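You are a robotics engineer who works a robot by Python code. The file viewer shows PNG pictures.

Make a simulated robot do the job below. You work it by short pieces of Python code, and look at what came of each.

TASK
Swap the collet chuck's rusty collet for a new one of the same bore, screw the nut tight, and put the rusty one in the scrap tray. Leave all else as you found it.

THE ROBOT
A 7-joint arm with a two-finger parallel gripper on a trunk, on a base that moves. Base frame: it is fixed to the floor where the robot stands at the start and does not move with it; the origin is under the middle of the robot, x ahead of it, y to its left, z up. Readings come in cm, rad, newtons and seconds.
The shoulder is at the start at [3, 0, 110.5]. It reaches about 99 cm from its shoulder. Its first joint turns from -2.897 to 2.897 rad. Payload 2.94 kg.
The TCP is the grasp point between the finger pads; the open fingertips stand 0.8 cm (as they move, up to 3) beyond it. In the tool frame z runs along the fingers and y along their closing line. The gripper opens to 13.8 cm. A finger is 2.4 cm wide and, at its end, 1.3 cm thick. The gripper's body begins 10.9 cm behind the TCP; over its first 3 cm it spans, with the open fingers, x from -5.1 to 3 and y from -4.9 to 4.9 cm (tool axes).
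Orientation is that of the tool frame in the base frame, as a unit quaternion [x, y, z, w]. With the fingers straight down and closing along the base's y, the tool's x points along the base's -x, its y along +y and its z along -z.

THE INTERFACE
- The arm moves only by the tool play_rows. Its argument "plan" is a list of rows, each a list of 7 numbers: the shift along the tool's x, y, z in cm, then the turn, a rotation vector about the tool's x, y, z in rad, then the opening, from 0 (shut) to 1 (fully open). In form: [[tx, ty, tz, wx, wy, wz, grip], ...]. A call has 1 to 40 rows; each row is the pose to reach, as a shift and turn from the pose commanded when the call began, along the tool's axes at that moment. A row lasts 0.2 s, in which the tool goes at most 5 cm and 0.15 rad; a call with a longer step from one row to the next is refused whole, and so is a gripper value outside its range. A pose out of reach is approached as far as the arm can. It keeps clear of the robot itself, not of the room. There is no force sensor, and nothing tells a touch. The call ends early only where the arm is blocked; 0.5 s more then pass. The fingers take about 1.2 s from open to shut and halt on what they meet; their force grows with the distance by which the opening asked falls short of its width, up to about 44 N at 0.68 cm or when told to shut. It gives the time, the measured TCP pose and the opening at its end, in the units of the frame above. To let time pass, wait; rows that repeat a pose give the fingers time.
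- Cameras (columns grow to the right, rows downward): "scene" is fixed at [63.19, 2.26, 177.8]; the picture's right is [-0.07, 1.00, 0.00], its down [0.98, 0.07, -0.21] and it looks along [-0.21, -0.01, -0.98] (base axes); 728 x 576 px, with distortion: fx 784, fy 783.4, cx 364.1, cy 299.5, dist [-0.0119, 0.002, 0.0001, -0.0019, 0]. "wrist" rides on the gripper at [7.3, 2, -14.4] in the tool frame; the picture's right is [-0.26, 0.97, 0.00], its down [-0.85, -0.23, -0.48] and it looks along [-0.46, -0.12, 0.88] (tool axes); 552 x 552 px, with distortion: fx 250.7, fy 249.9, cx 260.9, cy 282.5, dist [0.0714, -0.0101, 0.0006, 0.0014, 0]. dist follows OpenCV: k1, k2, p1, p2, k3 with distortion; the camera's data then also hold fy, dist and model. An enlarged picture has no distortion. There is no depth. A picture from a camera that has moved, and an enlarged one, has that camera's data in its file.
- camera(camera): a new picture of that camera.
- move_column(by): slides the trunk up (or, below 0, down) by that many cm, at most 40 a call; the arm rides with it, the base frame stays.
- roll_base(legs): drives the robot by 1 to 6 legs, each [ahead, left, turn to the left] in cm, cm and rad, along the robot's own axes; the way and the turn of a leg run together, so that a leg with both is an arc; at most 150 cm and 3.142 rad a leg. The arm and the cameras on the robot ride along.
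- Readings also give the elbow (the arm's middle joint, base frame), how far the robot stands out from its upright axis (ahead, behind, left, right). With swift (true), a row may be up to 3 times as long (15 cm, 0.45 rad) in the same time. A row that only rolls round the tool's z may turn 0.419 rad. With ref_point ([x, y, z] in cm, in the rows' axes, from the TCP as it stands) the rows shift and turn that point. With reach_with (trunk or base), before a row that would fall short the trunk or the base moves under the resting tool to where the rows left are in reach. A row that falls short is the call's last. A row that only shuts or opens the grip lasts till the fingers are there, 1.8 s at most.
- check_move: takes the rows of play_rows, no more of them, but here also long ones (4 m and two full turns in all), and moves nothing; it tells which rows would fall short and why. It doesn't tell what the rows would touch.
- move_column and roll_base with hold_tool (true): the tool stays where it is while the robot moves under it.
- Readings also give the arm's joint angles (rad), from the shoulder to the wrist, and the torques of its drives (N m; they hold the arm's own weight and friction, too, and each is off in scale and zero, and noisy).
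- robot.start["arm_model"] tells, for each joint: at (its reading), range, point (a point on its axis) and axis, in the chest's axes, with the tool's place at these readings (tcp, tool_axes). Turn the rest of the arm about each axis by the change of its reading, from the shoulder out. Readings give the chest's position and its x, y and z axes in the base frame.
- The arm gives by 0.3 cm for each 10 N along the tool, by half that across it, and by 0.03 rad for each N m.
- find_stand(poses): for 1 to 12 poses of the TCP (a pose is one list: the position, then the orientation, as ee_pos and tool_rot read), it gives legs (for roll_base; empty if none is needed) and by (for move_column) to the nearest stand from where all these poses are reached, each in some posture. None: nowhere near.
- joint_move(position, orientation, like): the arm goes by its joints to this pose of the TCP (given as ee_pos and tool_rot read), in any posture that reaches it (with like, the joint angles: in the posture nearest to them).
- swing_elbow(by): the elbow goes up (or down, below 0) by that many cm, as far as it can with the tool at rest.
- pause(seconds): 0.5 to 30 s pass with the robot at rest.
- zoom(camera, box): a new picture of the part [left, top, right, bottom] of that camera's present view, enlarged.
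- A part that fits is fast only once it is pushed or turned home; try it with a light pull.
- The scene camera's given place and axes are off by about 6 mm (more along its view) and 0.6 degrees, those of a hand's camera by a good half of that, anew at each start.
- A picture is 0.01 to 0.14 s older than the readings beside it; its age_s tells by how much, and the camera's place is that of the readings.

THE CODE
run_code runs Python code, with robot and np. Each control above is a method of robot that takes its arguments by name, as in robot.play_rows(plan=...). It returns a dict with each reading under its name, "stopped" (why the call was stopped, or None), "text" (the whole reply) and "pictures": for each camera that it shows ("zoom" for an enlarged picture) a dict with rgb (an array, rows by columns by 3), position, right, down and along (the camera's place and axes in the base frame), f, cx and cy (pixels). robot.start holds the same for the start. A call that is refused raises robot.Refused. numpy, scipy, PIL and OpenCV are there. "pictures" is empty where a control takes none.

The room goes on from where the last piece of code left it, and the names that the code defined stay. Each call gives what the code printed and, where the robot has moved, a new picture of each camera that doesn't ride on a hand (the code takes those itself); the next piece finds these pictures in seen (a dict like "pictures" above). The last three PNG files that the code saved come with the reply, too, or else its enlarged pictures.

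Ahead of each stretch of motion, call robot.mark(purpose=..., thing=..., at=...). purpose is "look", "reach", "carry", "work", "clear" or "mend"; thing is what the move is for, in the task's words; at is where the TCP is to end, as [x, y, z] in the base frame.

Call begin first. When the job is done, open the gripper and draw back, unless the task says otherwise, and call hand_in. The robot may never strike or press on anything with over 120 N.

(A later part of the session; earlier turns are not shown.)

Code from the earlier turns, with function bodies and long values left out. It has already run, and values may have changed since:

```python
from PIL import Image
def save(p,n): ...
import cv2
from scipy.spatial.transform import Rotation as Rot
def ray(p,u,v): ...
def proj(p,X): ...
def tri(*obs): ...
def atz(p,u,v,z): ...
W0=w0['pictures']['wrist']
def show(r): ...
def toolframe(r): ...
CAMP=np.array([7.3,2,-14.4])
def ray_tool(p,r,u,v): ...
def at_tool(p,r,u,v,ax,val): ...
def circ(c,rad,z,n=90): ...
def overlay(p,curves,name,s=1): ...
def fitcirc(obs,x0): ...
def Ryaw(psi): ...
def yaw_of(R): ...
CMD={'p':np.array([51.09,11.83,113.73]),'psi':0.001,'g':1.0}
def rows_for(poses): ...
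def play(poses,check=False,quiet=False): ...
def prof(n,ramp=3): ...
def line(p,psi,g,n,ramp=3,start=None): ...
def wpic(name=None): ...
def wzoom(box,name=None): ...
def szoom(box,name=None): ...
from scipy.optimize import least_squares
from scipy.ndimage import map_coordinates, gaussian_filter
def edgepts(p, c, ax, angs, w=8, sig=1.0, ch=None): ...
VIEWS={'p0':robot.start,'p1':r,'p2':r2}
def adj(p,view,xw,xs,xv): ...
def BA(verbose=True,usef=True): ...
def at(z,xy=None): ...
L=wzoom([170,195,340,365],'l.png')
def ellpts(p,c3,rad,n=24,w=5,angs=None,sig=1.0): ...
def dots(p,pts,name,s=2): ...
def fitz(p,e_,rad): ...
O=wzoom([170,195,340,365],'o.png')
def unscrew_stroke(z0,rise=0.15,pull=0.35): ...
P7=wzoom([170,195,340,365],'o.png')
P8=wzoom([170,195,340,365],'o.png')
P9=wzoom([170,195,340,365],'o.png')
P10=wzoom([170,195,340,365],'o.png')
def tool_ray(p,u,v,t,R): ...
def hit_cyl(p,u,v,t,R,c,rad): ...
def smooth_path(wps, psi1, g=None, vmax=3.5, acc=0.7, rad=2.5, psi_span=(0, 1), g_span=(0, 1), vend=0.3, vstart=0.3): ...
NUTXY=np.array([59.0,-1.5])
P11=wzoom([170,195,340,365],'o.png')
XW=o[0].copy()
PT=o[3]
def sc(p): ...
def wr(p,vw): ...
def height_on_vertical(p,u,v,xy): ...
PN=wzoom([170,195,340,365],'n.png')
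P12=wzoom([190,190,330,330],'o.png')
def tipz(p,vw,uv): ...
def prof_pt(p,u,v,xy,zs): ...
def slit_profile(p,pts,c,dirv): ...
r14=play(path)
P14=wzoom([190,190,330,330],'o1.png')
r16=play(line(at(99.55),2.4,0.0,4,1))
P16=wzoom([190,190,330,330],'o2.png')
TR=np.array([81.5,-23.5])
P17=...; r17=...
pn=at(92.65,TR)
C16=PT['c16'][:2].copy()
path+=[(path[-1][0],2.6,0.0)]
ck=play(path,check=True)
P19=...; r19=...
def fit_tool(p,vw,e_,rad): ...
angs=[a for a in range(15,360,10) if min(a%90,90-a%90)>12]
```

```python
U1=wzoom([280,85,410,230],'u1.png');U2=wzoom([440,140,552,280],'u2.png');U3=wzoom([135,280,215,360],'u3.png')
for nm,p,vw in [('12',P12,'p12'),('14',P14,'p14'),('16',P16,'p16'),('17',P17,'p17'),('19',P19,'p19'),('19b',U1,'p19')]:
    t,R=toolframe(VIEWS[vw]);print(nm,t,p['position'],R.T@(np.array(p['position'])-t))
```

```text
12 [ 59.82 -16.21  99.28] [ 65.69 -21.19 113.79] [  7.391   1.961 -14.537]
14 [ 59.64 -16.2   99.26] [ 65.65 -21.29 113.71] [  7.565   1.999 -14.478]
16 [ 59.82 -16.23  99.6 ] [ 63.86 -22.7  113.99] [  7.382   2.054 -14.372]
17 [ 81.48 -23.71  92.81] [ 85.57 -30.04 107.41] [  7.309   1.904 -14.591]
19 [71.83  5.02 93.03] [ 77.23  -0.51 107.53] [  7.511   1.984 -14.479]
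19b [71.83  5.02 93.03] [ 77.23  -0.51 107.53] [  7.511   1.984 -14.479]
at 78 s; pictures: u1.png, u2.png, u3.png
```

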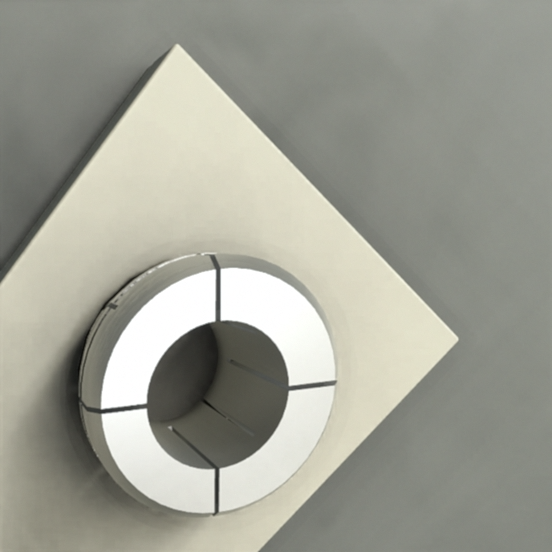

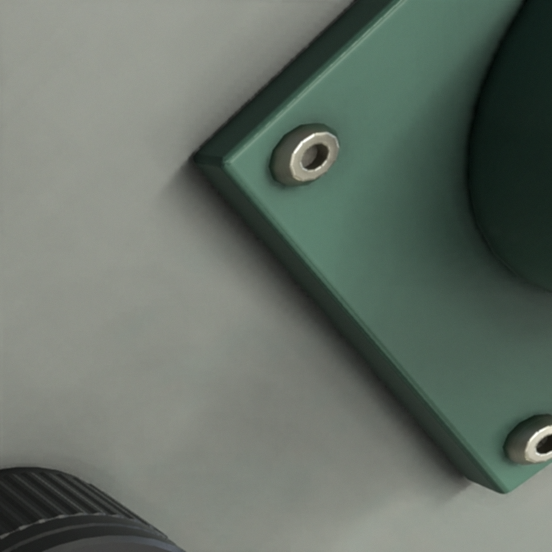

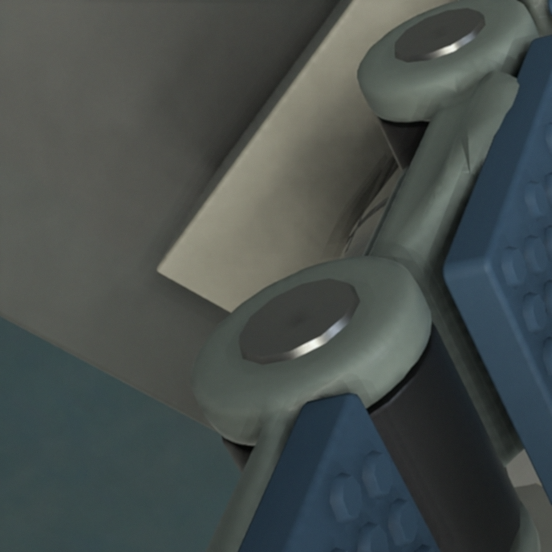

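```python
def locate(vw,obs):
    def res(x):
        out=[x[:3]/.15,x[3:]/.002]
        for n,p,u,v in obs: out.append((proj(adj(p,vw,XW,None,x),PT[n] if isinstance(n,str) else n)[0]-[u,v])/1.0)
        return np.concatenate(out)
    s=least_squares(res,np.zeros(6));return s.x,s.fun[6:].round(1)
for nm,vw,obs,ztop,p,c_ in [('fail','p12',[('fr',P12,15,193),('nl',P12,533,131)],97.76,P12,(270.6,328.9)),('deep','p14',[('fr',P14,12,191),('nl',P14,537,128)],97.76,P14,(268.9,327.0)),
   ('new','p19',[('rfl',U1,177,43),('rnl',U1,459,339),('c22',U1,218,394),('fr',U2,314,155),('rfr',U3,157,271)],91.70,P19,(269.8,324.3))]:
    x,f=locate(vw,obs);q=adj(p,vw,XW,None,x);print(nm,x,f,'cam above top',q['position'][2]-ztop,'centre',atz(q,*c_,ztop))
def subedge(p,c,ax,angs,w=5):
    im=(p['rgb'].astype(float)/255)**2.2;im=im.mean(2);out=[]
    for a in np.radians(angs):
        q=np.array([c[0]+ax[0]*np.cos(a),c[1]+ax[1]*np.sin(a)]);n=np.array([np.cos(a),np.sin(a)])
        s=np.arange(-w,w+.01,.1);P=q+s[:,None]*n;v=map_coordinates(im,[P[:,1],P[:,0]],order=1)
        a0,a1=v[:12].mean(),v[-12:].mean();fr=np.mean((v-a0)/(a1-a0));out.append(q+n*(w-2*w*fr))
    return np.array(out)
for nm,p,c_ in [('fail',P12,(270.6,328.9)),('deep',P14,(268.9,327)),('deep2',P16,(268.9,327)),('tray',P17,(268.9,327)),('new',P19,(269.8,324.3))]:
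    print(nm,cv2.fitEllipse(subedge(p,c_,(44.2,39.8),angs,4).astype(np.float32)))
```

```text
fail [-0.049 -0.185  0.127 -0.    -0.     0.001] [-0.2  0.6  0.4 -0.6] cam above top 16.25274040096859 centre [ 59.696 -16.207  97.76 ]
deep [-0.123  0.047 -0.053  0.     0.     0.002] [ 0.3  0.8 -0.3 -0.7] cam above top 15.98865411065158 centre [ 59.738 -16.182  97.76 ]
new [-0.222 -0.12   0.083  0.002 -0.005 -0.002] [ 1.7 -1.7  1.7  0.8 -0.6  2.2 -2.4 -1.5 -0.3  0.1] cam above top 16.025098223023846 centre [71.773  4.854 91.7  ]
fail ((270.66790771484375, 328.787109375), (79.60466766357422, 88.4241943359375), 90.7404556274414)
deep ((268.89923095703125, 326.9153137207031), (80.38492584228516, 89.4633560180664), 90.94957733154297)
deep2 ((268.9239807128906, 326.89080810546875), (80.45376586914062, 89.56331634521484), 90.54524230957031)
tray ((268.9125061035156, 326.951171875), (80.40570831298828, 89.44912719726562), 90.80442810058594)
new ((269.8938903808594, 324.3102111816406), (79.64205169677734, 88.16885375976562), 91.00751495361328)
at 78 s; pictures: none, as the robot has not moved
```

```python
robot.mark(purpose='mend',thing='new 16 mm collet',at=[*map(float,C16),92.75])
p_=CMD['p'].copy();pn=at(92.75,C16)
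r20=play([(p_,2.6,0.35),(pn,2.6,0.35),(pn,2.6,0.0)])
P20=wzoom([190,190,330,330],'o.png')
print(cv2.fitEllipse(subedge(P20,(270,331),(45,40),angs,4).astype(np.float32)))
```

```text
t 79.2 stopped None pos [71.78  4.93 92.73] err [-0.12  -0.053  0.02 ] dpsi 0.001 tilt [ 0.001 -0.002] gap 3.9
   q [-0.086, 0.712, 0.281, 1.443, -0.218, 1.016, -2.185] tau [-0.35, -21.44, 1.31, -7.42, 0.01, -0.12, 0.04]
((269.8006286621094, 331.69189453125), (80.492919921875, 89.51400756835938), 90.98529815673828)
at 79 s; pictures: scene, o.png
```

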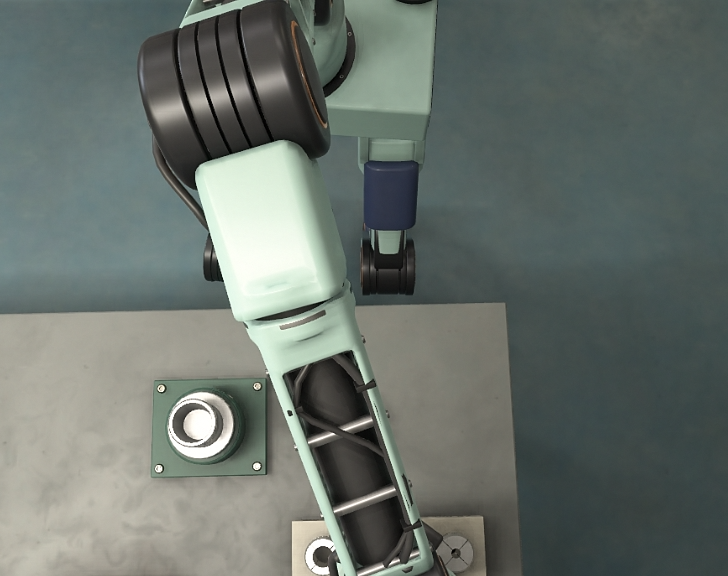

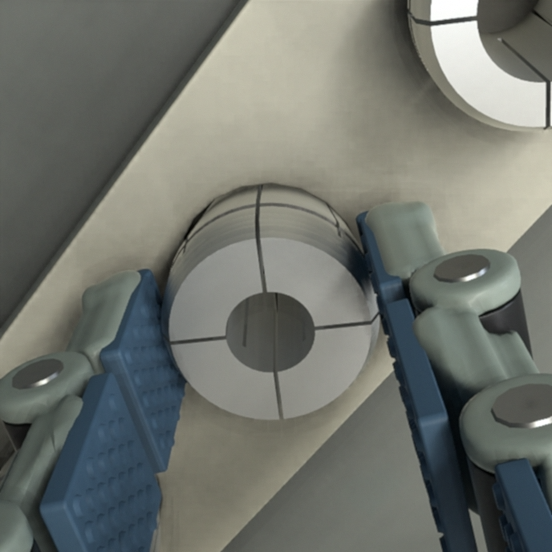

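```python
path=smooth_path([[*CMD['p'][:2],101.5],at(105.6),at(103.0)],2.6,rad=[4.0,2.0],acc=0.5,vmax=3.2,vstart=0.2)
print(len(path));print(np.array([p for p,_,_ in path]))
ck=play(path,check=True);print(ck['text'])
if 'every row' in ck['text']:
    robot.mark(purpose='carry',thing='new 16 mm collet',at=[59.76,-16.2,103.0])
    r21=play(path)
    W21=wpic('w.png');P21=wzoom([190,190,330,330],'o.png')
```

```text
18
[[ 71.9     4.983  93.152]
 [ 71.9     4.983  94.082]
 [ 71.9     4.983  95.501]
 [ 71.9     4.983  97.408]
 [ 71.689   4.612  99.745]
 [ 70.697   2.866 101.713]
 [ 69.179   0.197 102.419]
 [ 67.638  -2.515 102.94 ]
 [ 66.14   -5.15  103.446]
 [ 64.781  -7.54  103.905]
 [ 63.565  -9.678 104.315]
 [ 62.492 -11.566 104.678]
 [ 61.562 -13.202 104.992]
 [ 60.774 -14.588 105.25 ]
 [ 60.149 -15.688 105.012]
 [ 59.906 -16.114 104.136]
 [ 59.88  -16.16  103.404]
 [ 59.88  -16.16  102.96 ]]
every row is in reach
t 83.1 stopped None pos [ 59.81 -16.26 103.  ] err [-0.07 -0.1   0.04] dpsi 0.001 tilt [-0.001 -0.002] gap 3.9
   q [0.358, 0.232, 0.253, 1.871, -0.07, 1.047, -2.679] tau [-0.3, -15.41, -0.09, -8.6, -0.03, -0.1, 0.08]
at 83 s; pictures: scene, w.png, o.png
```

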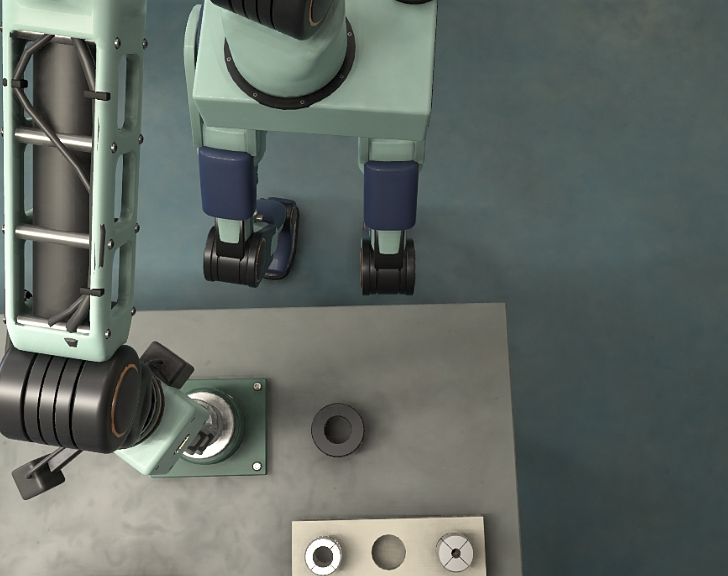

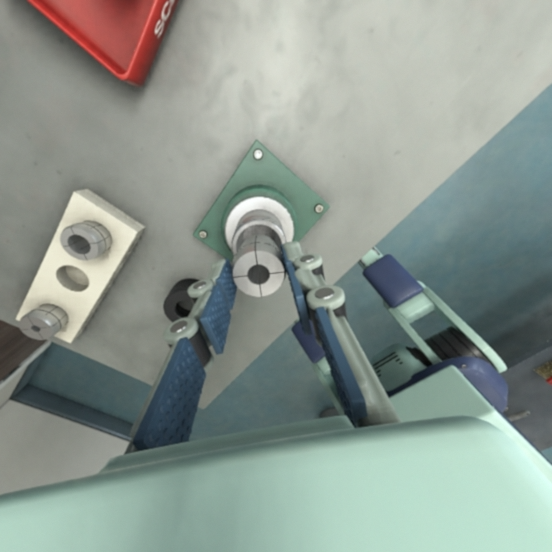

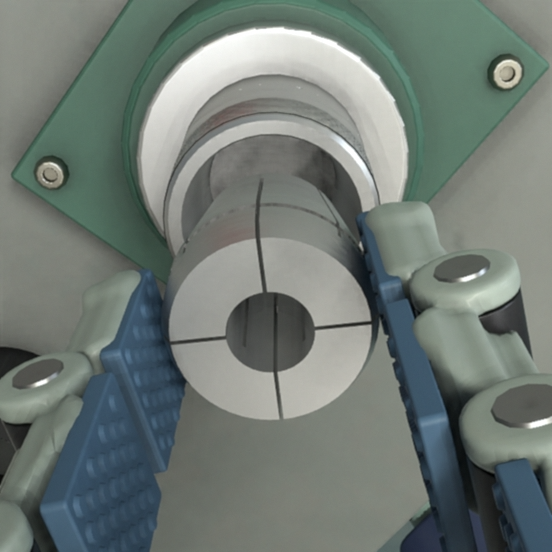

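```python
robot.mark(purpose='carry',thing='new 16 mm collet',at=[59.76,-16.2,99.0])
path=smooth_path([at(98.98)],2.6,acc=0.3,vmax=1.0,vend=0.12,vstart=0.3)
r22=play(path)
P22=wzoom([190,190,330,330],'o.png')
print(len(path),cv2.fitEllipse(subedge(P22,(270,331),(45,40),angs,4).astype(np.float32)))
```

```text
t 84.7 stopped None pos [ 59.83 -16.26  99.04] err [-0.05 -0.1   0.1 ] dpsi 0.001 tilt [ 0.001 -0.002] gap 3.9
   q [0.353, 0.284, 0.25, 1.927, -0.089, 0.939, -2.663] tau [-0.25, -13.44, 0.26, -6.59, -0.05, 0.0, 0.06]
7 ((269.8293151855469, 331.7073059082031), (80.46896362304688, 89.49629211425781), 90.80987548828125)
at 85 s; pictures: scene, o.png
```

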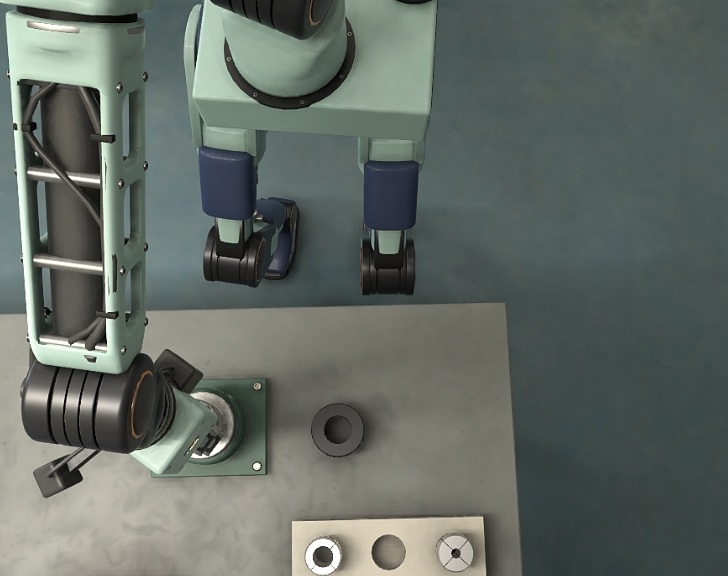

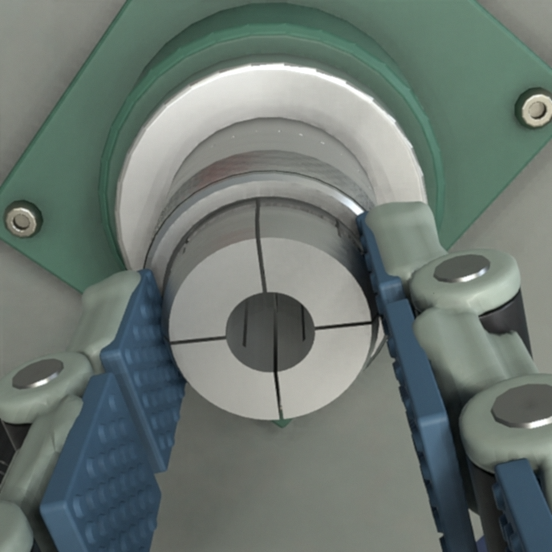

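```python
SN=szoom([300,395,380,460],'sn.png')
c_=proj(sc(SN),[*NUTXY,89.8])[0];print('expected',c_)
e_=ellpts(sc(SN),np.array([*NUTXY,89.8]),1.545,w=12)
P_=np.array([atz(sc(SN),u,v,89.8)[:2] for u,v in e_]);s=least_squares(lambda y:np.linalg.norm(P_-y[:2],axis=1)-y[2],[59,-1.5,1.5],loss='soft_l1',f_scale=.02);print('nut',s.x)
if np.linalg.norm(s.x[:2]-NUTXY)<0.3:
    robot.mark(purpose='clear',thing='new 16 mm collet',at=[59.76,-16.2,99.05])
    r=play([(CMD['p'].copy(),2.6,0.42)])
    path=smooth_path([[*CMD['p'][:2],104.0],at(104.0,NUTXY),at(89.85,NUTXY)],2.8,g=0.56,rad=[2.3,6.0],acc=0.6,psi_span=(0.2,0.7),g_span=(0.2,0.6))
    path+=[(path[-1][0],2.8,0.0)]
    robot.mark(purpose='reach',thing='nut of the collet chuck',at=[59,-1.5,89.85])
    r23=play(path)
    P23=wzoom([170,195,340,365],'o.png');S23=szoom([155,385,245,460],'s.png')
```

```text
expected [347.677 295.458]
nut [59.13  -1.556  1.554]
t 85.3 stopped None pos [ 59.69 -16.24  98.96] err [-0.19 -0.08  0.02] dpsi 0.001 tilt [ 0.001 -0.002] gap 5.85
   q [0.353, 0.286, 0.248, 1.929, -0.089, 0.935, -2.663] tau [-0.26, -14.66, 0.03, -7.28, -0.04, -0.1, 0.06]
t 89.8 stopped None pos [58.97 -1.67 89.96] err [-0.15 -0.21  0.15] dpsi -0.006 tilt [-0.004  0.003] gap 5.85
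   q [0.068, 0.447, 0.318, 2.019, -0.209, 0.707, -2.416] tau [0.2, -15.39, 1.03, -6.03, 0.1, -0.24, 0.02]
at 90 s; pictures: scene, sn.png, o.png, s.png
```

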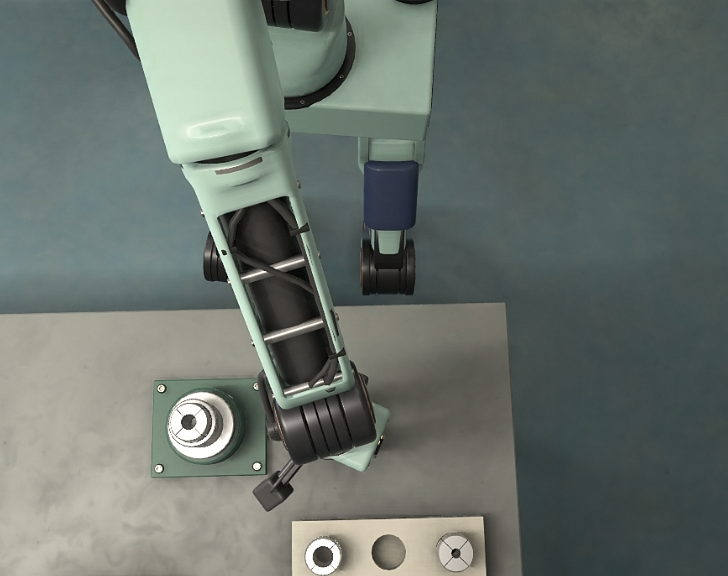

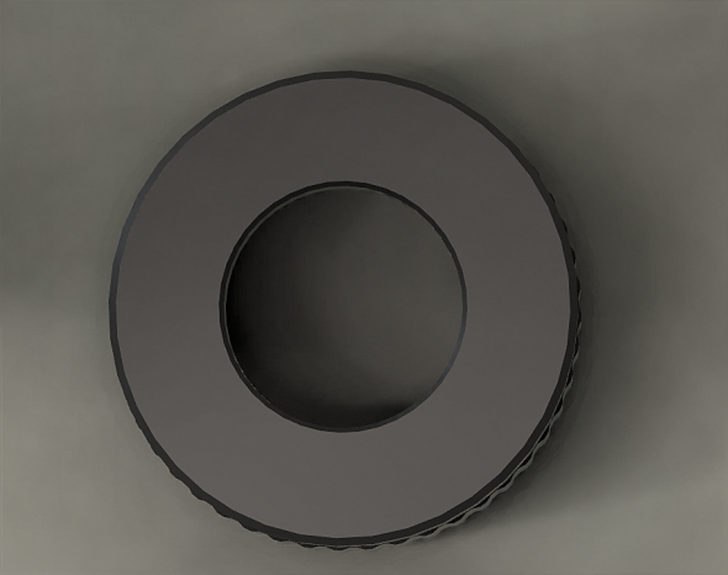

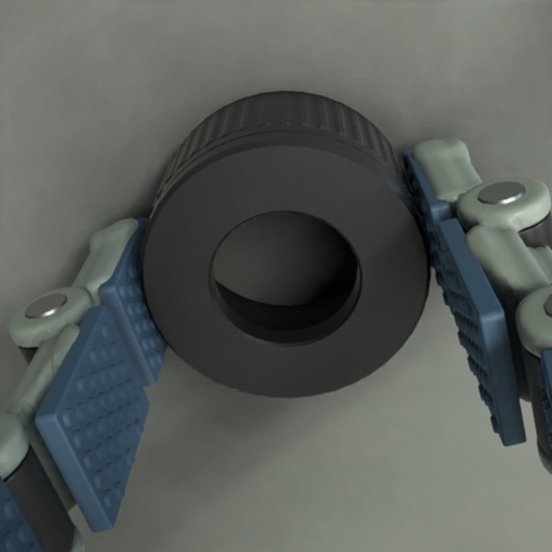

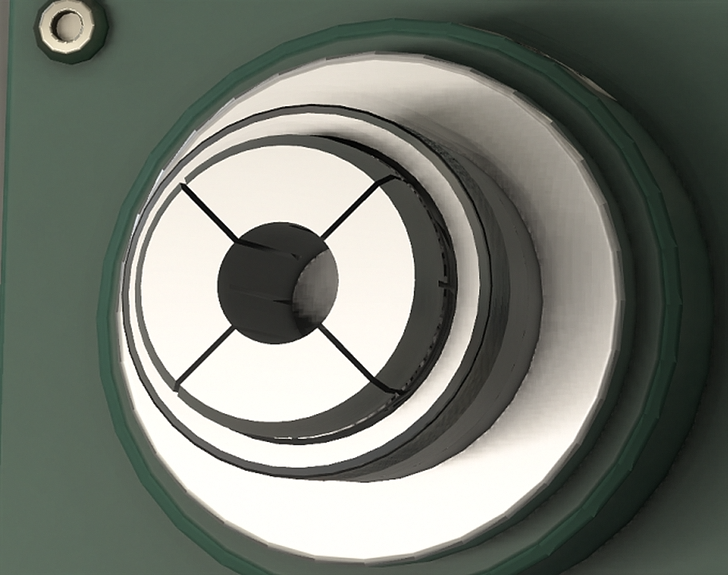

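```python
t0_,R0_=toolframe(robot.start)
RCT=R0_.T@np.stack([W0['right'],W0['down'],W0['along']],1)
def toolcam(p):
    q=dict(p);Rt=Rot.from_rotvec(XW[3:]).as_matrix()@RCT
    q.update(position=CAMP+XW[:3],right=Rt[:,0],down=Rt[:,1],along=Rt[:,2]);return q
def nut_in_tool(p,c_,rad=2.93):
    eo=edgepts(p,(c_[0]+1,c_[1]-6),(143,125),np.arange(25,160,6),w=5)
    eh=edgepts(p,c_,(76,67),np.arange(200,345,10),w=4)
    q=toolcam(p)
    def res(x): return [np.linalg.norm(atz(q,u,v,x[2])[:2]-x[:2])-rad for u,v in eo]+[np.linalg.norm(atz(q,u,v,x[2])[:2]-x[:2])-1.53 for u,v in eh]
    s=least_squares(res,[0,0,0],loss='soft_l1',f_scale=.01);return s.x,np.std(s.fun).round(3)
for nm,p,c_ in [('L',L,(288,285)),('O',O,(287,285)),('P7',P7,(290,285)),('P8',P8,(287,281)),('P9',P9,(286,282)),('P10',P10,(287,284)),('P11',P11,(287,284)),('PN',PN,(287,286)),('P23',P23,(285,278))]:
    print(nm,nut_in_tool(p,c_))
```

```text
L (array([-0.18 , -0.06 ,  0.133]), np.float64(0.013))
O (array([-0.17 , -0.057,  0.118]), np.float64(0.013))
P7 (array([-0.226, -0.057,  0.201]), np.float64(0.012))
P8 (array([-0.172, -0.057,  0.284]), np.float64(0.018))
P9 (array([-0.143, -0.053,  0.197]), np.float64(0.014))
P10 (array([-0.125, -0.056,  0.093]), np.float64(0.012))
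P11 (array([-0.131, -0.057,  0.112]), np.float64(0.014))
PN (array([-0.148, -0.052,  0.028]), np.float64(0.014))
P23 (array([-0.027, -0.054,  0.178]), np.float64(0.015))
at 90 s; pictures: none, as the robot has not moved
```

```python
def shift(psi,ex): return -ex*np.array([-np.cos(psi),-np.sin(psi),0])
sh=shift(2.8,0.08)
path=smooth_path([[*CMD['p'][:2],104.8],at(104.8)+sh,at(100.3)+sh],2.8,rad=[5.5,2.0],acc=0.5,vmax=3.2,vend=0.2)
print(len(path));print(np.array([p for p,_,_ in path]))
robot.mark(purpose='carry',thing='nut of the collet chuck',at=[59.7,-16.17,100.3])
r24=play(path)
P24=wzoom([170,195,340,365],'o.png')
VIEWS.update(p24=r24)
print(nut_in_tool(P24,(285,278)))
```

```text
18
[[ 59.12   -1.46   90.322]
 [ 59.12   -1.46   91.284]
 [ 59.12   -1.46   92.698]
 [ 59.12   -1.46   94.565]
 [ 59.12   -1.46   96.882]
 [ 59.121  -1.477  99.652]
 [ 59.154  -2.189 102.575]
 [ 59.261  -4.478 104.416]
 [ 59.388  -7.201 104.784]
 [ 59.504  -9.692 104.778]
 [ 59.608 -11.913 104.772]
 [ 59.699 -13.862 104.766]
 [ 59.774 -15.468 104.398]
 [ 59.803 -16.104 103.187]
 [ 59.805 -16.133 102.05 ]
 [ 59.805 -16.133 101.183]
 [ 59.805 -16.133 100.586]
 [ 59.805 -16.133 100.26 ]]
t 93.9 stopped None pos [ 59.67 -16.16 100.31] err [-0.135 -0.027  0.05 ] dpsi -0.006 tilt [-0.004  0.003] gap 5.85
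   q [0.367, 0.265, 0.26, 1.911, -0.082, 0.976, -2.864] tau [-0.08, -15.37, 0.23, -8.36, -0.01, -0.06, 0.03]
(array([-0.072, -0.066,  0.23 ]), np.float64(0.016))
at 94 s; pictures: scene, o.png
```

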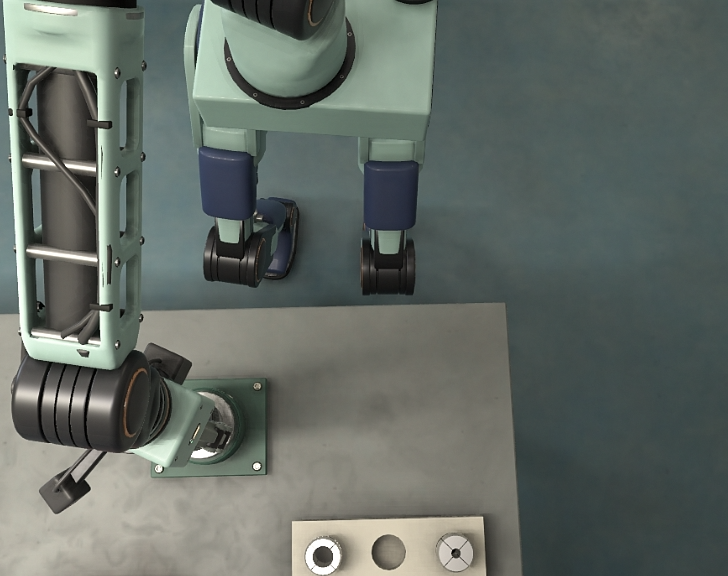

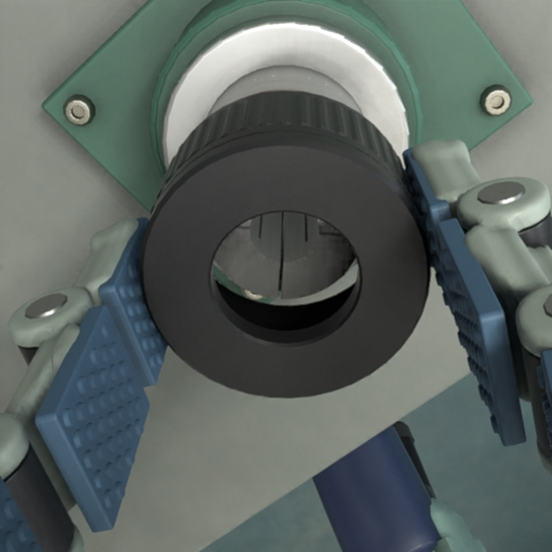

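```python
def boltc(p,c_,rad=10):
    g=p['rgb'].astype(float).mean(2);yy,xx=np.mgrid[:g.shape[0],:g.shape[1]]
    e_=edgepts(p,c_,(11,11),np.arange(0,360,15),w=3)
    s=least_squares(lambda y:np.linalg.norm(e_-y[:2],axis=1)-y[2],[*c_,11],loss='soft_l1',f_scale=.5);return s.x[:2]
def axis_in_tool(p,b1,b2,n1='fr',n2='nl'):
    q=toolcam(p);b1=boltc(p,b1);b2=boltc(p,b2);Ld=np.linalg.norm(PT[n1]-PT[n2])
    z=least_squares(lambda z:np.linalg.norm(atz(q,*b1,z[0])-atz(q,*b2,z[0]))-Ld,[11.]).x[0]
    return (atz(q,*b1,z)+atz(q,*b2,z))/2
for nm,p,b1,b2,c_ in [('O',O,(68,129),(513,120),(287,285)),('P7',P7,(72,129),(511,121),(290,285)),('P8',P8,(73,125),(509,118),(287,281)),('P9',P9,(70,122),(505,113),(286,282)),('P10',P10,(76,122),(505,116),(287,284)),('P24',P24,(77,111),(495,101),(285,278))]:
    a_=axis_in_tool(p,b1,b2);n_=nut_in_tool(p,c_)[0];print(nm,a_,n_,'bolts-nut',a_-n_)
```

```text
O [-0.08  -0.016 10.967] [-0.17  -0.057  0.118] bolts-nut [ 0.09   0.041 10.849]
P7 [-0.259 -0.027 11.408] [-0.226 -0.057  0.201] bolts-nut [-0.033  0.03  11.207]
P8 [-0.187 -0.029 11.586] [-0.172 -0.057  0.284] bolts-nut [-0.015  0.028 11.302]
P9 [-0.082 -0.077 11.653] [-0.143 -0.053  0.197] bolts-nut [ 0.061 -0.025 11.456]
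P10 [-0.244 -0.045 12.069] [-0.125 -0.056  0.093] bolts-nut [-0.12   0.01  11.977]
P24 [-0.032 -0.147 12.87 ] [-0.072 -0.066  0.23 ] bolts-nut [ 0.04  -0.081 12.64 ]
at 94 s; pictures: none, as the robot has not moved
```

```python
robot.mark(purpose='carry',thing='nut of the collet chuck',at=[59.72,-16.15,98.95])
sh=sh+np.array([0.02,0.05,0])
r25=play(line(at(98.9)+sh,2.8,0.0,5,1))
P25=wzoom([170,195,340,365],'o.png')
def findb(p,guess,w=14):
    g=gaussian_filter(p['rgb'].astype(float)[...,0]-0.6*p['rgb'].astype(float)[...,1],5)
    u,v=map(int,guess);sub=g[max(0,v-w):v+w+1,max(0,u-w):u+w+1];j,i=np.unravel_index(np.argmax(sub),sub.shape);return (max(0,u-w)+i,max(0,v-w)+j)
def status(p,g1=(73,122),g2=(506,115),c_=(286,281)):
    b1=findb(p,g1);b2=findb(p,g2);a_=axis_in_tool(p,b1,b2);n_=nut_in_tool(p,c_)[0];print(b1,b2,'axis',a_,'nut',n_,'bolts-nut',a_-n_);return a_,n_
status(P25,c_=(285,278));
```

```text
t 95.2 stopped None pos [ 59.65 -16.2   99.  ] err [-0.175 -0.117  0.14 ] dpsi -0.006 tilt [-0.002  0.   ] gap 5.85
   q [0.361, 0.284, 0.26, 1.927, -0.091, 0.941, -2.854] tau [-1.17, -14.5, 1.2, -8.02, 0.43, -0.1, 0.17]
(np.int64(71), np.int64(119)) (np.int64(507), np.int64(109)) axis [ 0.021 -0.06  11.585] nut [-0.096 -0.073  0.254] bolts-nut [ 0.117  0.012 11.331]
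at 95 s; pictures: scene, o.png
```

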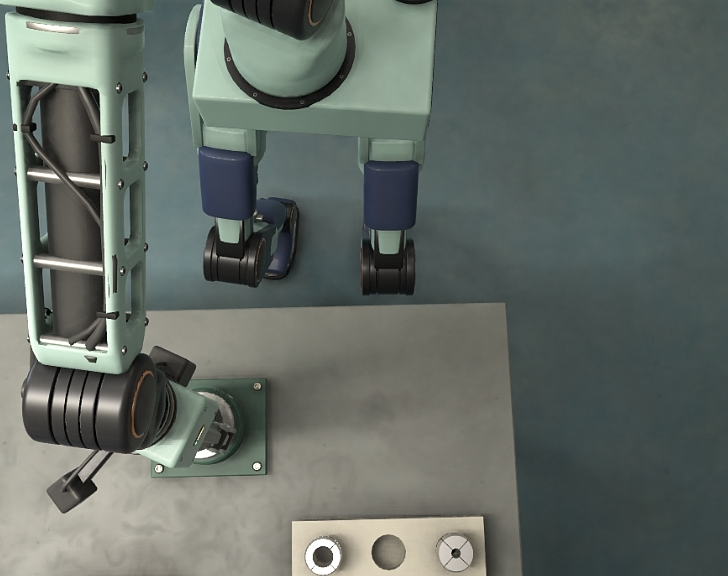

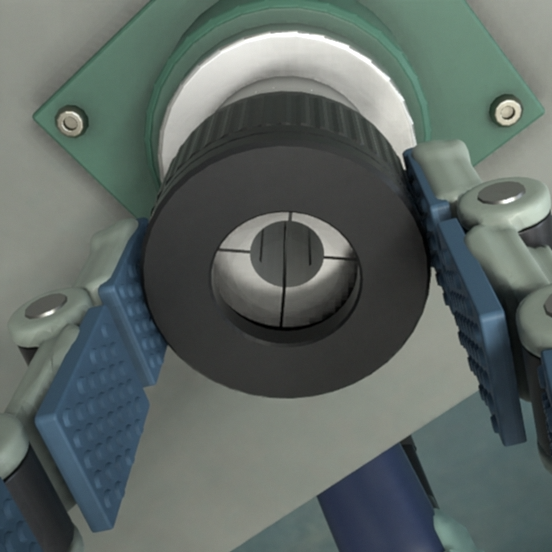

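```python
robot.mark(purpose='work',thing='nut of the collet chuck',at=[59.76,-16.2,98.7])
n=21;S_=prof(n,3);path=[]
for i,s in enumerate(S_):
    psi=2.8-6.05*s
    path.append((at(98.9-0.15*min(1,(i+1)/3)-0.15*s)+shift(psi,0.08),psi,0.0))
r26=play(path)
P26=wzoom([170,195,340,365],'o.png');W26=wpic('w.png')
print(nut_in_tool(P26,(285,278)))
```

```text
t 99.7 stopped None pos [ 59.65 -16.14  98.92] err [-0.15   0.011  0.36 ] dpsi -0.006 tilt [ 0.002 -0.002] gap 5.85
   q [-0.517, 0.367, -0.785, 1.932, 0.312, 0.965, 2.84] tau [-0.83, -11.12, -2.72, -6.44, 0.32, -0.26, 0.13]
(array([-0.078, -0.071,  0.233]), np.float64(0.016))
at 100 s; pictures: scene, o.png, w.png
```

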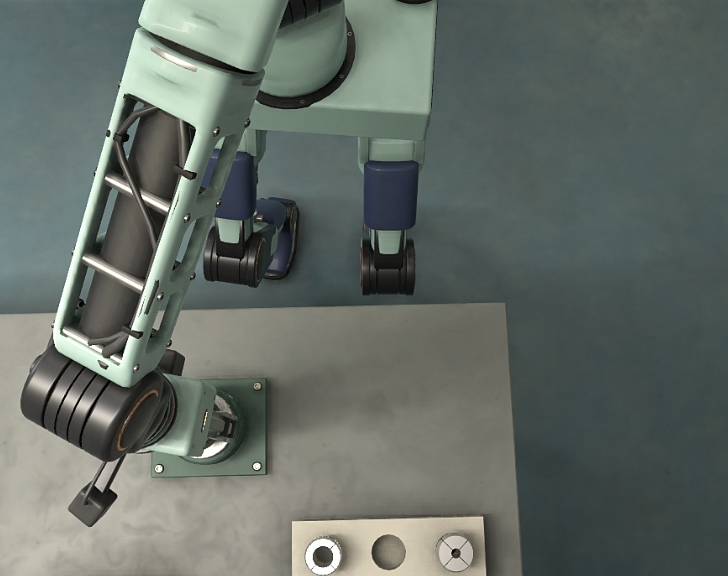

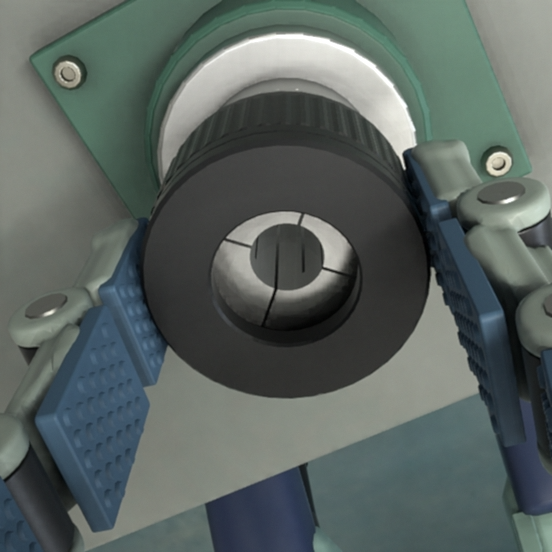

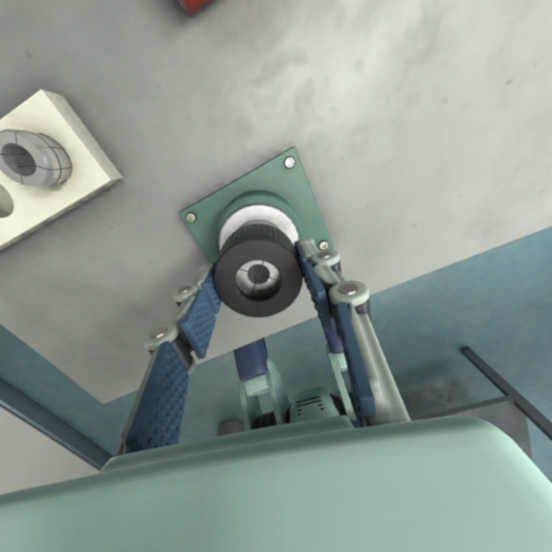

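```python
def regrip(z0,psi0=2.8):
    zr=at(z0)
    path=[(CMD['p'].copy(),CMD['psi'],0.54)]
    path+=line(zr,psi0,0.54,17,2,start=(CMD['p'].copy(),CMD['psi'],0.54))
    path+=[(zr,psi0,0.0)]
    return play(path)
def turn_in(dpsi,n,ramp=2):
    p=CMD['p']-np.array([0,0,0.15*dpsi/(2*np.pi)])
    return play(line(p,CMD['psi']-dpsi,0.0,n,ramp))
robot.mark(purpose='work',thing='nut of the collet chuck',at=[59.76,-16.2,98.6])
regrip(98.75); r27=turn_in(6.05,19)
P27=wzoom([170,195,340,365],'o1.png')
if abs(r27['joint torques'][6])<0.3:
    regrip(98.6); r28=turn_in(6.05,19)
    P28=wzoom([170,195,340,365],'o2.png')
```

```text
t 104.9 stopped None pos [ 59.78 -16.35  98.83] err [-0.1  -0.19  0.12] dpsi 0.000 tilt [ 0. -0.] gap 5.78
   q [0.384, 0.293, 0.284, 1.927, -0.101, 0.935, -2.852] tau [-0.08, -14.79, 0.0, -7.35, 0.01, -0.18, 0.04]
t 109.3 stopped None pos [ 59.73 -16.28  98.65] err [-0.15  -0.12   0.084] dpsi -0.006 tilt [ 0.006 -0.   ] gap 5.78
   q [-0.496, 0.363, -0.759, 1.932, 0.304, 0.958, 2.85] tau [-0.51, -12.79, -3.8, -5.86, -0.41, 0.66, 0.1]
t 114.5 stopped None pos [ 59.69 -16.28  98.63] err [-0.19 -0.12  0.07] dpsi -0.002 tilt [-0.004 -0.001] gap 5.85
   q [0.394, 0.297, 0.3, 1.927, -0.113, 0.937, -2.838] tau [-0.6, -14.54, 0.57, -7.1, 0.08, -0.11, 0.02]
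t 118.7 stopped None pos [ 59.64 -16.14  98.49] err [-0.24   0.02   0.074] dpsi -0.004 tilt [-0.002 -0.004] gap 5.85
   q [-0.494, 0.368, -0.754, 1.934, 0.302, 0.955, 2.848] tau [-0.1, -13.08, -3.66, -7.36, -0.28, -0.3, 0.08]
at 119 s; pictures: scene, o1.png, o2.png
```

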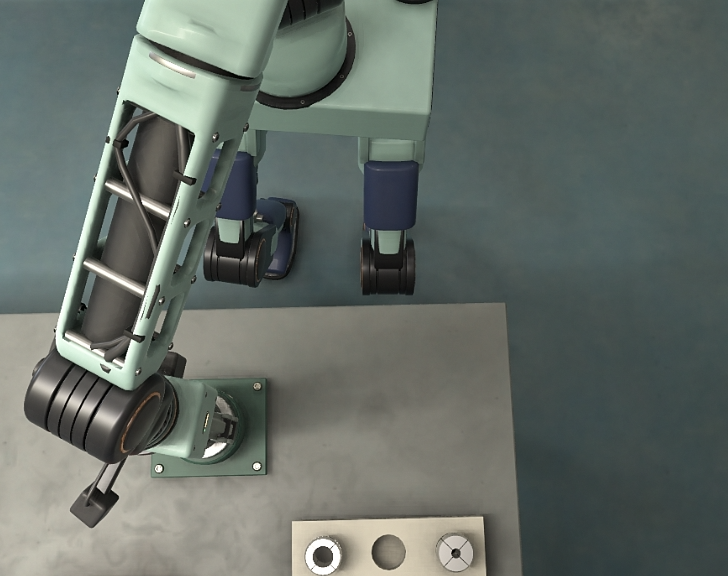

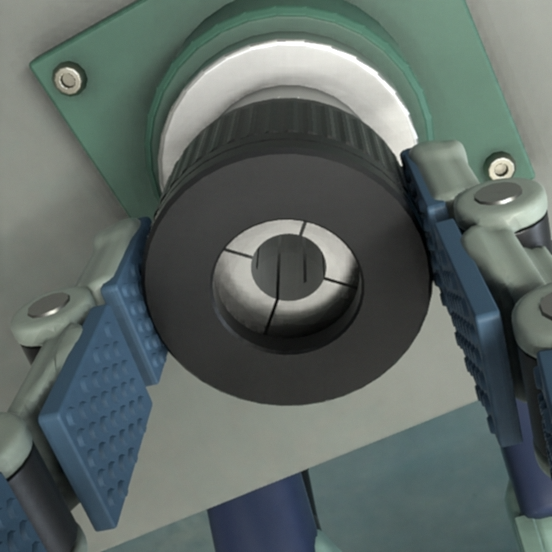

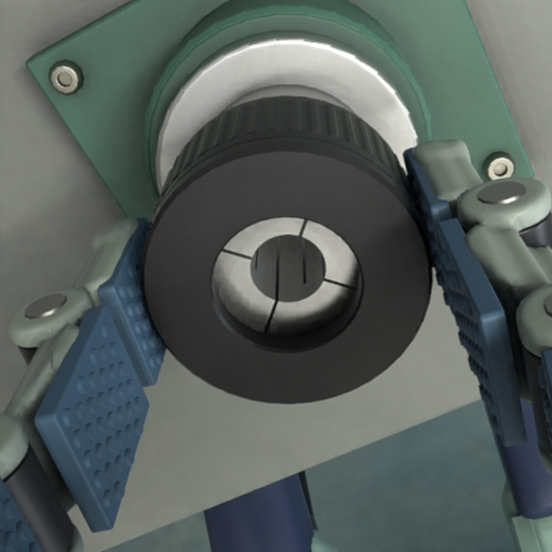

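```python
regrip(98.45); r29=turn_in(4.85,16)
tot=3*6.05+4.85
while abs(r29['joint torques'][6])<0.3 and CMD['psi']>-3.2 and not r29['stopped']:
    r29=turn_in(0.6,4,1); tot+=0.6
print('total',tot)
P29=wzoom([170,195,340,365],'o2.png')
```

```text
t 123.9 stopped None pos [ 59.79 -16.11  98.39] err [-0.09  0.05 -0.02] dpsi -0.002 tilt [-0.    -0.002] gap 5.69
   q [0.368, 0.295, 0.267, 1.932, -0.099, 0.929, -2.852] tau [0.23, -14.5, 0.52, -7.38, 0.29, -0.11, -0.13]
t 127.5 stopped None pos [ 59.62 -16.22  98.25] err [-0.26  -0.06  -0.044] dpsi -0.005 tilt [ 0.001 -0.002] gap 5.69
   q [-0.288, 0.319, -0.501, 1.937, 0.187, 0.93, 1.751] tau [-0.68, -15.67, -2.36, -9.14, 0.12, -1.14, 0.12]
t 128.6 stopped None pos [ 59.63 -16.22  98.24] err [-0.25 -0.06 -0.04] dpsi -0.005 tilt [-0.001 -0.002] gap 5.69
   q [-0.407, 0.346, -0.648, 1.936, 0.253, 0.942, 2.292] tau [-0.43, -15.12, -3.21, -8.51, -0.13, -0.34, 0.16]
t 129.7 stopped None pos [ 59.63 -16.22  98.22] err [-0.25  -0.06  -0.046] dpsi -0.004 tilt [-0.004  0.   ] gap 5.69
   q [-0.501, 0.377, -0.768, 1.934, 0.316, 0.958, 2.836] tau [-0.87, -14.11, -3.69, -9.34, 0.28, -0.77, 0.13]
total 24.200000000000003
at 130 s; pictures: scene, o2.png
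```

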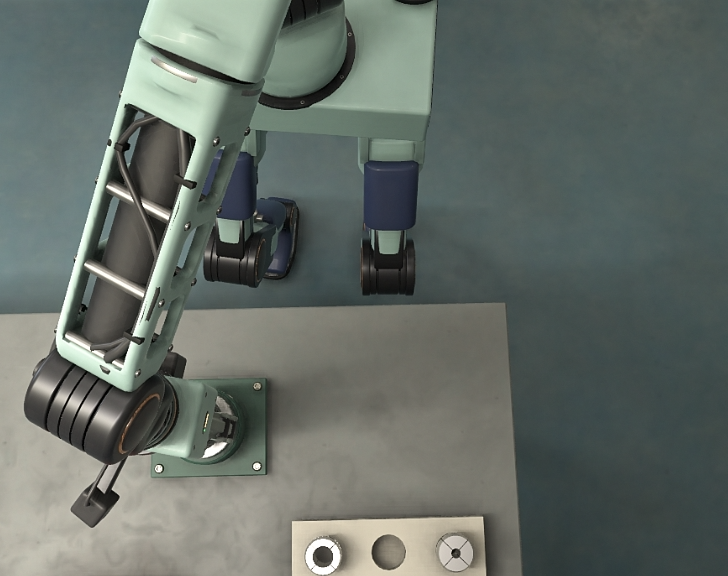

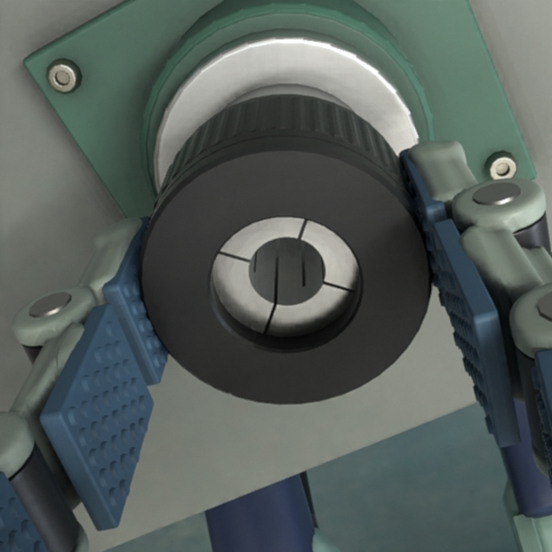

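```python
zr=at(98.38);p_=CMD['p'].copy()
path=[(p_,CMD['psi'],0.54)]+line(zr,-0.1,0.54,10,2,start=(p_,CMD['psi'],0.54))+[(zr,-0.1,0.0)]
r30=play(path)
Pa0=wzoom([170,195,340,365],'o1.png')
while abs(r30['joint torques'][6])<0.35 and CMD['psi']>-3.0 and not r30['stopped']:
    r30=turn_in(0.35,3,1); tot+=0.35
print('total',tot)
P30=wzoom([170,195,340,365],'o2.png')
```

```text
t 133.5 stopped None pos [ 59.71 -16.24  98.44] err [-0.17 -0.08  0.1 ] dpsi -0.002 tilt [0.002 0.002] gap 5.72
   q [-0.012, 0.288, -0.176, 1.936, 0.065, 0.92, -0.096] tau [-0.27, -14.65, -1.13, -7.17, 0.01, -0.03, 0.17]
t 134.5 stopped None pos [ 59.71 -16.25  98.44] err [-0.17  -0.09   0.108] dpsi -0.006 tilt [0.004 0.001] gap 5.72
   q [-0.059, 0.291, -0.232, 1.937, 0.084, 0.92, 0.241] tau [-0.61, -14.3, -1.73, -7.27, -0.12, -0.1, 0.13]
t 135.4 stopped None pos [ 59.7  -16.27  98.43] err [-0.18  -0.11   0.107] dpsi -0.006 tilt [ 0.004 -0.002] gap 5.72
   q [-0.108, 0.295, -0.288, 1.937, 0.103, 0.922, 0.572] tau [-0.63, -14.34, -1.37, -7.4, 0.14, -0.06, 0.09]
t 136.4 stopped None pos [ 59.68 -16.28  98.42] err [-0.2   -0.12   0.105] dpsi 0.005 tilt [ 0.003 -0.002] gap 5.72
   q [-0.155, 0.3, -0.344, 1.937, 0.122, 0.923, 0.897] tau [0.22, -14.8, -2.02, -7.05, 0.33, -0.21, 0.17]
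t 137.5 stopped None pos [ 59.67 -16.28  98.42] err [-0.21  -0.12   0.113] dpsi 0.013 tilt [ 0.004 -0.004] gap 5.71
   q [-0.204, 0.305, -0.401, 1.936, 0.145, 0.927, 1.218] tau [-0.47, -14.29, -2.59, -7.29, 0.35, 0.04, 0.52]
total 25.60000000000001
at 137 s; pictures: scene, o1.png, o2.png
```

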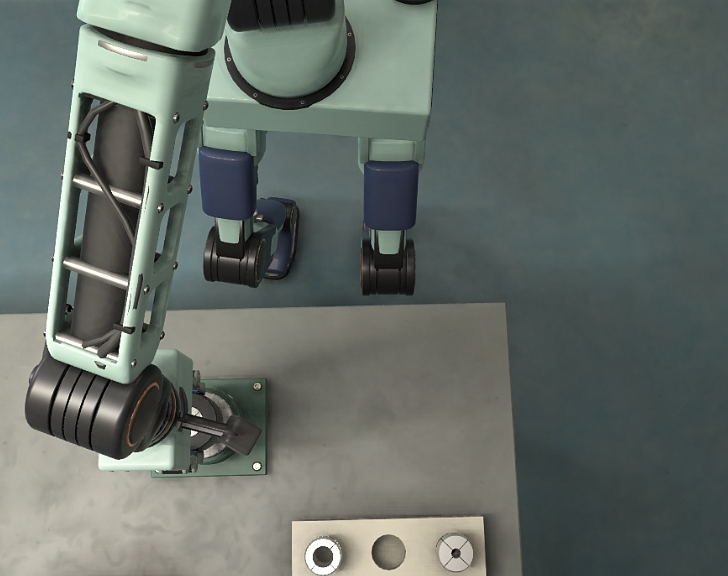

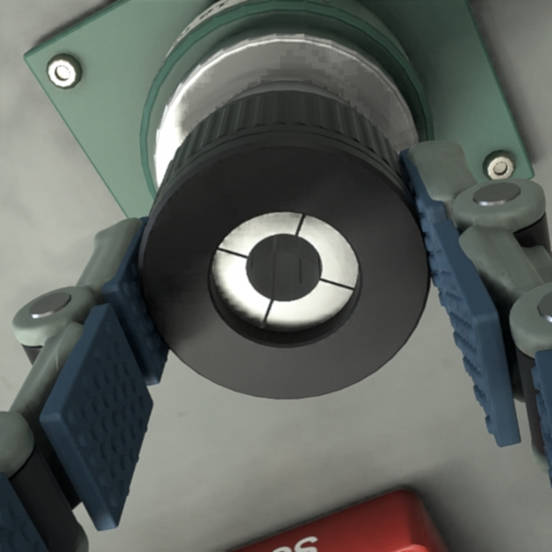

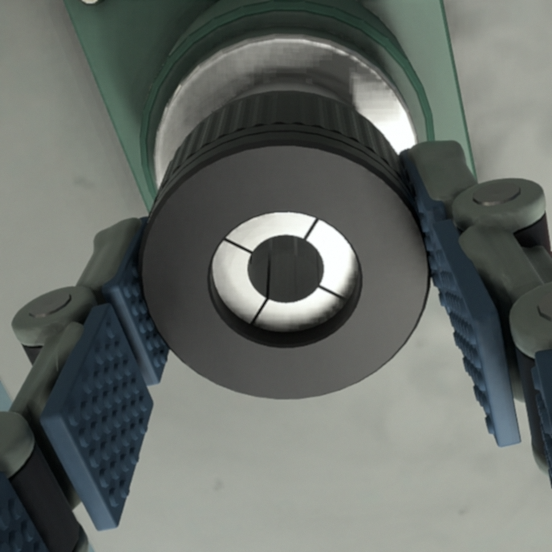

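```python
hist=[r30['joint torques'][6]]
for k in range(5):
    r31=turn_in(0.2,2,0); tot+=0.2; hist.append(r31['joint torques'][6])
    if r31['stopped'] or hist[-1]>1.4 or hist[-1]<hist[-2]+0.03: break
print(hist,tot)
P31=wzoom([170,195,340,365],'o2.png')
```

```text
t 138.3 stopped None pos [ 59.66 -16.27  98.42] err [-0.22  -0.11   0.118] dpsi 0.019 tilt [ 0.001 -0.004] gap 5.71
   q [-0.232, 0.309, -0.435, 1.936, 0.157, 0.929, 1.403] tau [-0.09, -14.37, -2.6, -6.87, 0.46, -0.42, 0.68]
t 139.1 stopped None pos [ 59.78 -16.18  98.37] err [-0.1   -0.02   0.073] dpsi 0.024 tilt [ 0.001 -0.004] gap 5.71
   q [-0.262, 0.314, -0.469, 1.936, 0.171, 0.93, 1.585] tau [0.14, -14.11, -2.62, -7.05, 0.65, -0.02, 0.82]
t 139.8 stopped None pos [ 59.78 -16.17  98.37] err [-0.1   -0.01   0.078] dpsi 0.024 tilt [-0.001 -0.005] gap 5.71
   q [-0.291, 0.319, -0.504, 1.936, 0.185, 0.934, 1.772] tau [0.15, -13.75, -3.07, -7.01, 0.69, -0.06, 1.01]
t 140.5 stopped None pos [ 59.78 -16.16  98.36] err [-0.1    0.     0.073] dpsi 0.028 tilt [-0.    -0.004] gap 5.71
   q [-0.321, 0.325, -0.539, 1.936, 0.201, 0.935, 1.955] tau [0.11, -13.79, -3.43, -7.16, 0.88, -0.07, 1.21]
t 141.2 stopped None pos [ 59.79 -16.15  98.36] err [-0.09   0.01   0.077] dpsi 0.033 tilt [-0.003 -0.003] gap 5.71
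   q [-0.379, 0.337, -0.611, 1.936, 0.234, 0.941, 2.121] tau [0.51, -13.42, -3.63, -6.93, 0.73, 0.01, 1.42]
[0.52, 0.68, 0.82, 1.01, 1.21, 1.42] 26.600000000000005
at 141 s; pictures: scene, o2.png
```

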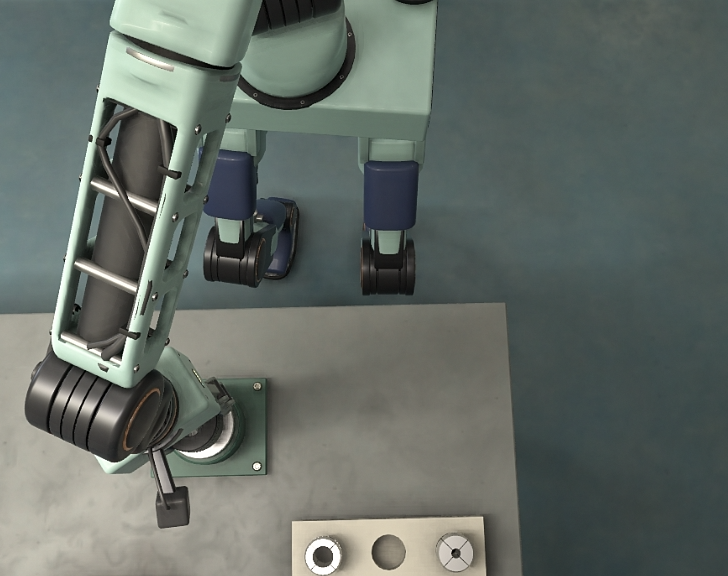

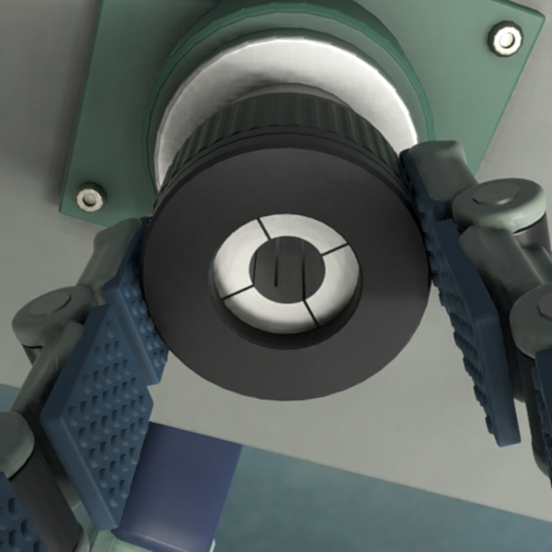

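```python
for k in range(3):
    r32=turn_in(0.2,2,0); tot+=0.2; hist.append(r32['joint torques'][6])
    if r32['stopped'] or hist[-1]>1.85 or hist[-1]<hist[-2]+0.03: break
print(hist,tot)
P32=wzoom([170,195,340,365],'o2.png')
```

```text
t 141.9 stopped None pos [ 59.8  -16.15  98.36] err [-0.08   0.01   0.082] dpsi 0.043 tilt [-0.002 -0.   ] gap 5.72
   q [-0.407, 0.347, -0.648, 1.932, 0.251, 0.946, 2.297] tau [0.47, -12.47, -4.03, -6.13, 0.98, -0.11, 1.65]
t 142.6 stopped None pos [ 59.8  -16.15  98.36] err [-0.08   0.01   0.087] dpsi 0.050 tilt [-0.004 -0.001] gap 5.72
   q [-0.438, 0.354, -0.686, 1.934, 0.271, 0.949, 2.471] tau [0.48, -13.22, -4.23, -6.83, 1.19, 0.1, 1.84]
t 143.3 stopped None pos [ 59.8  -16.26  98.29] err [-0.08  -0.1    0.022] dpsi 0.018 tilt [0.006 0.004] gap 5.88
   q [-0.471, 0.361, -0.731, 1.939, 0.302, 0.944, 2.676] tau [-0.12, -13.26, -3.52, -5.97, 0.45, 0.53, 0.86]
[0.52, 0.68, 0.82, 1.01, 1.21, 1.42, 1.65, 1.84, 0.86] 27.200000000000003
at 143 s; pictures: scene, o2.png
```

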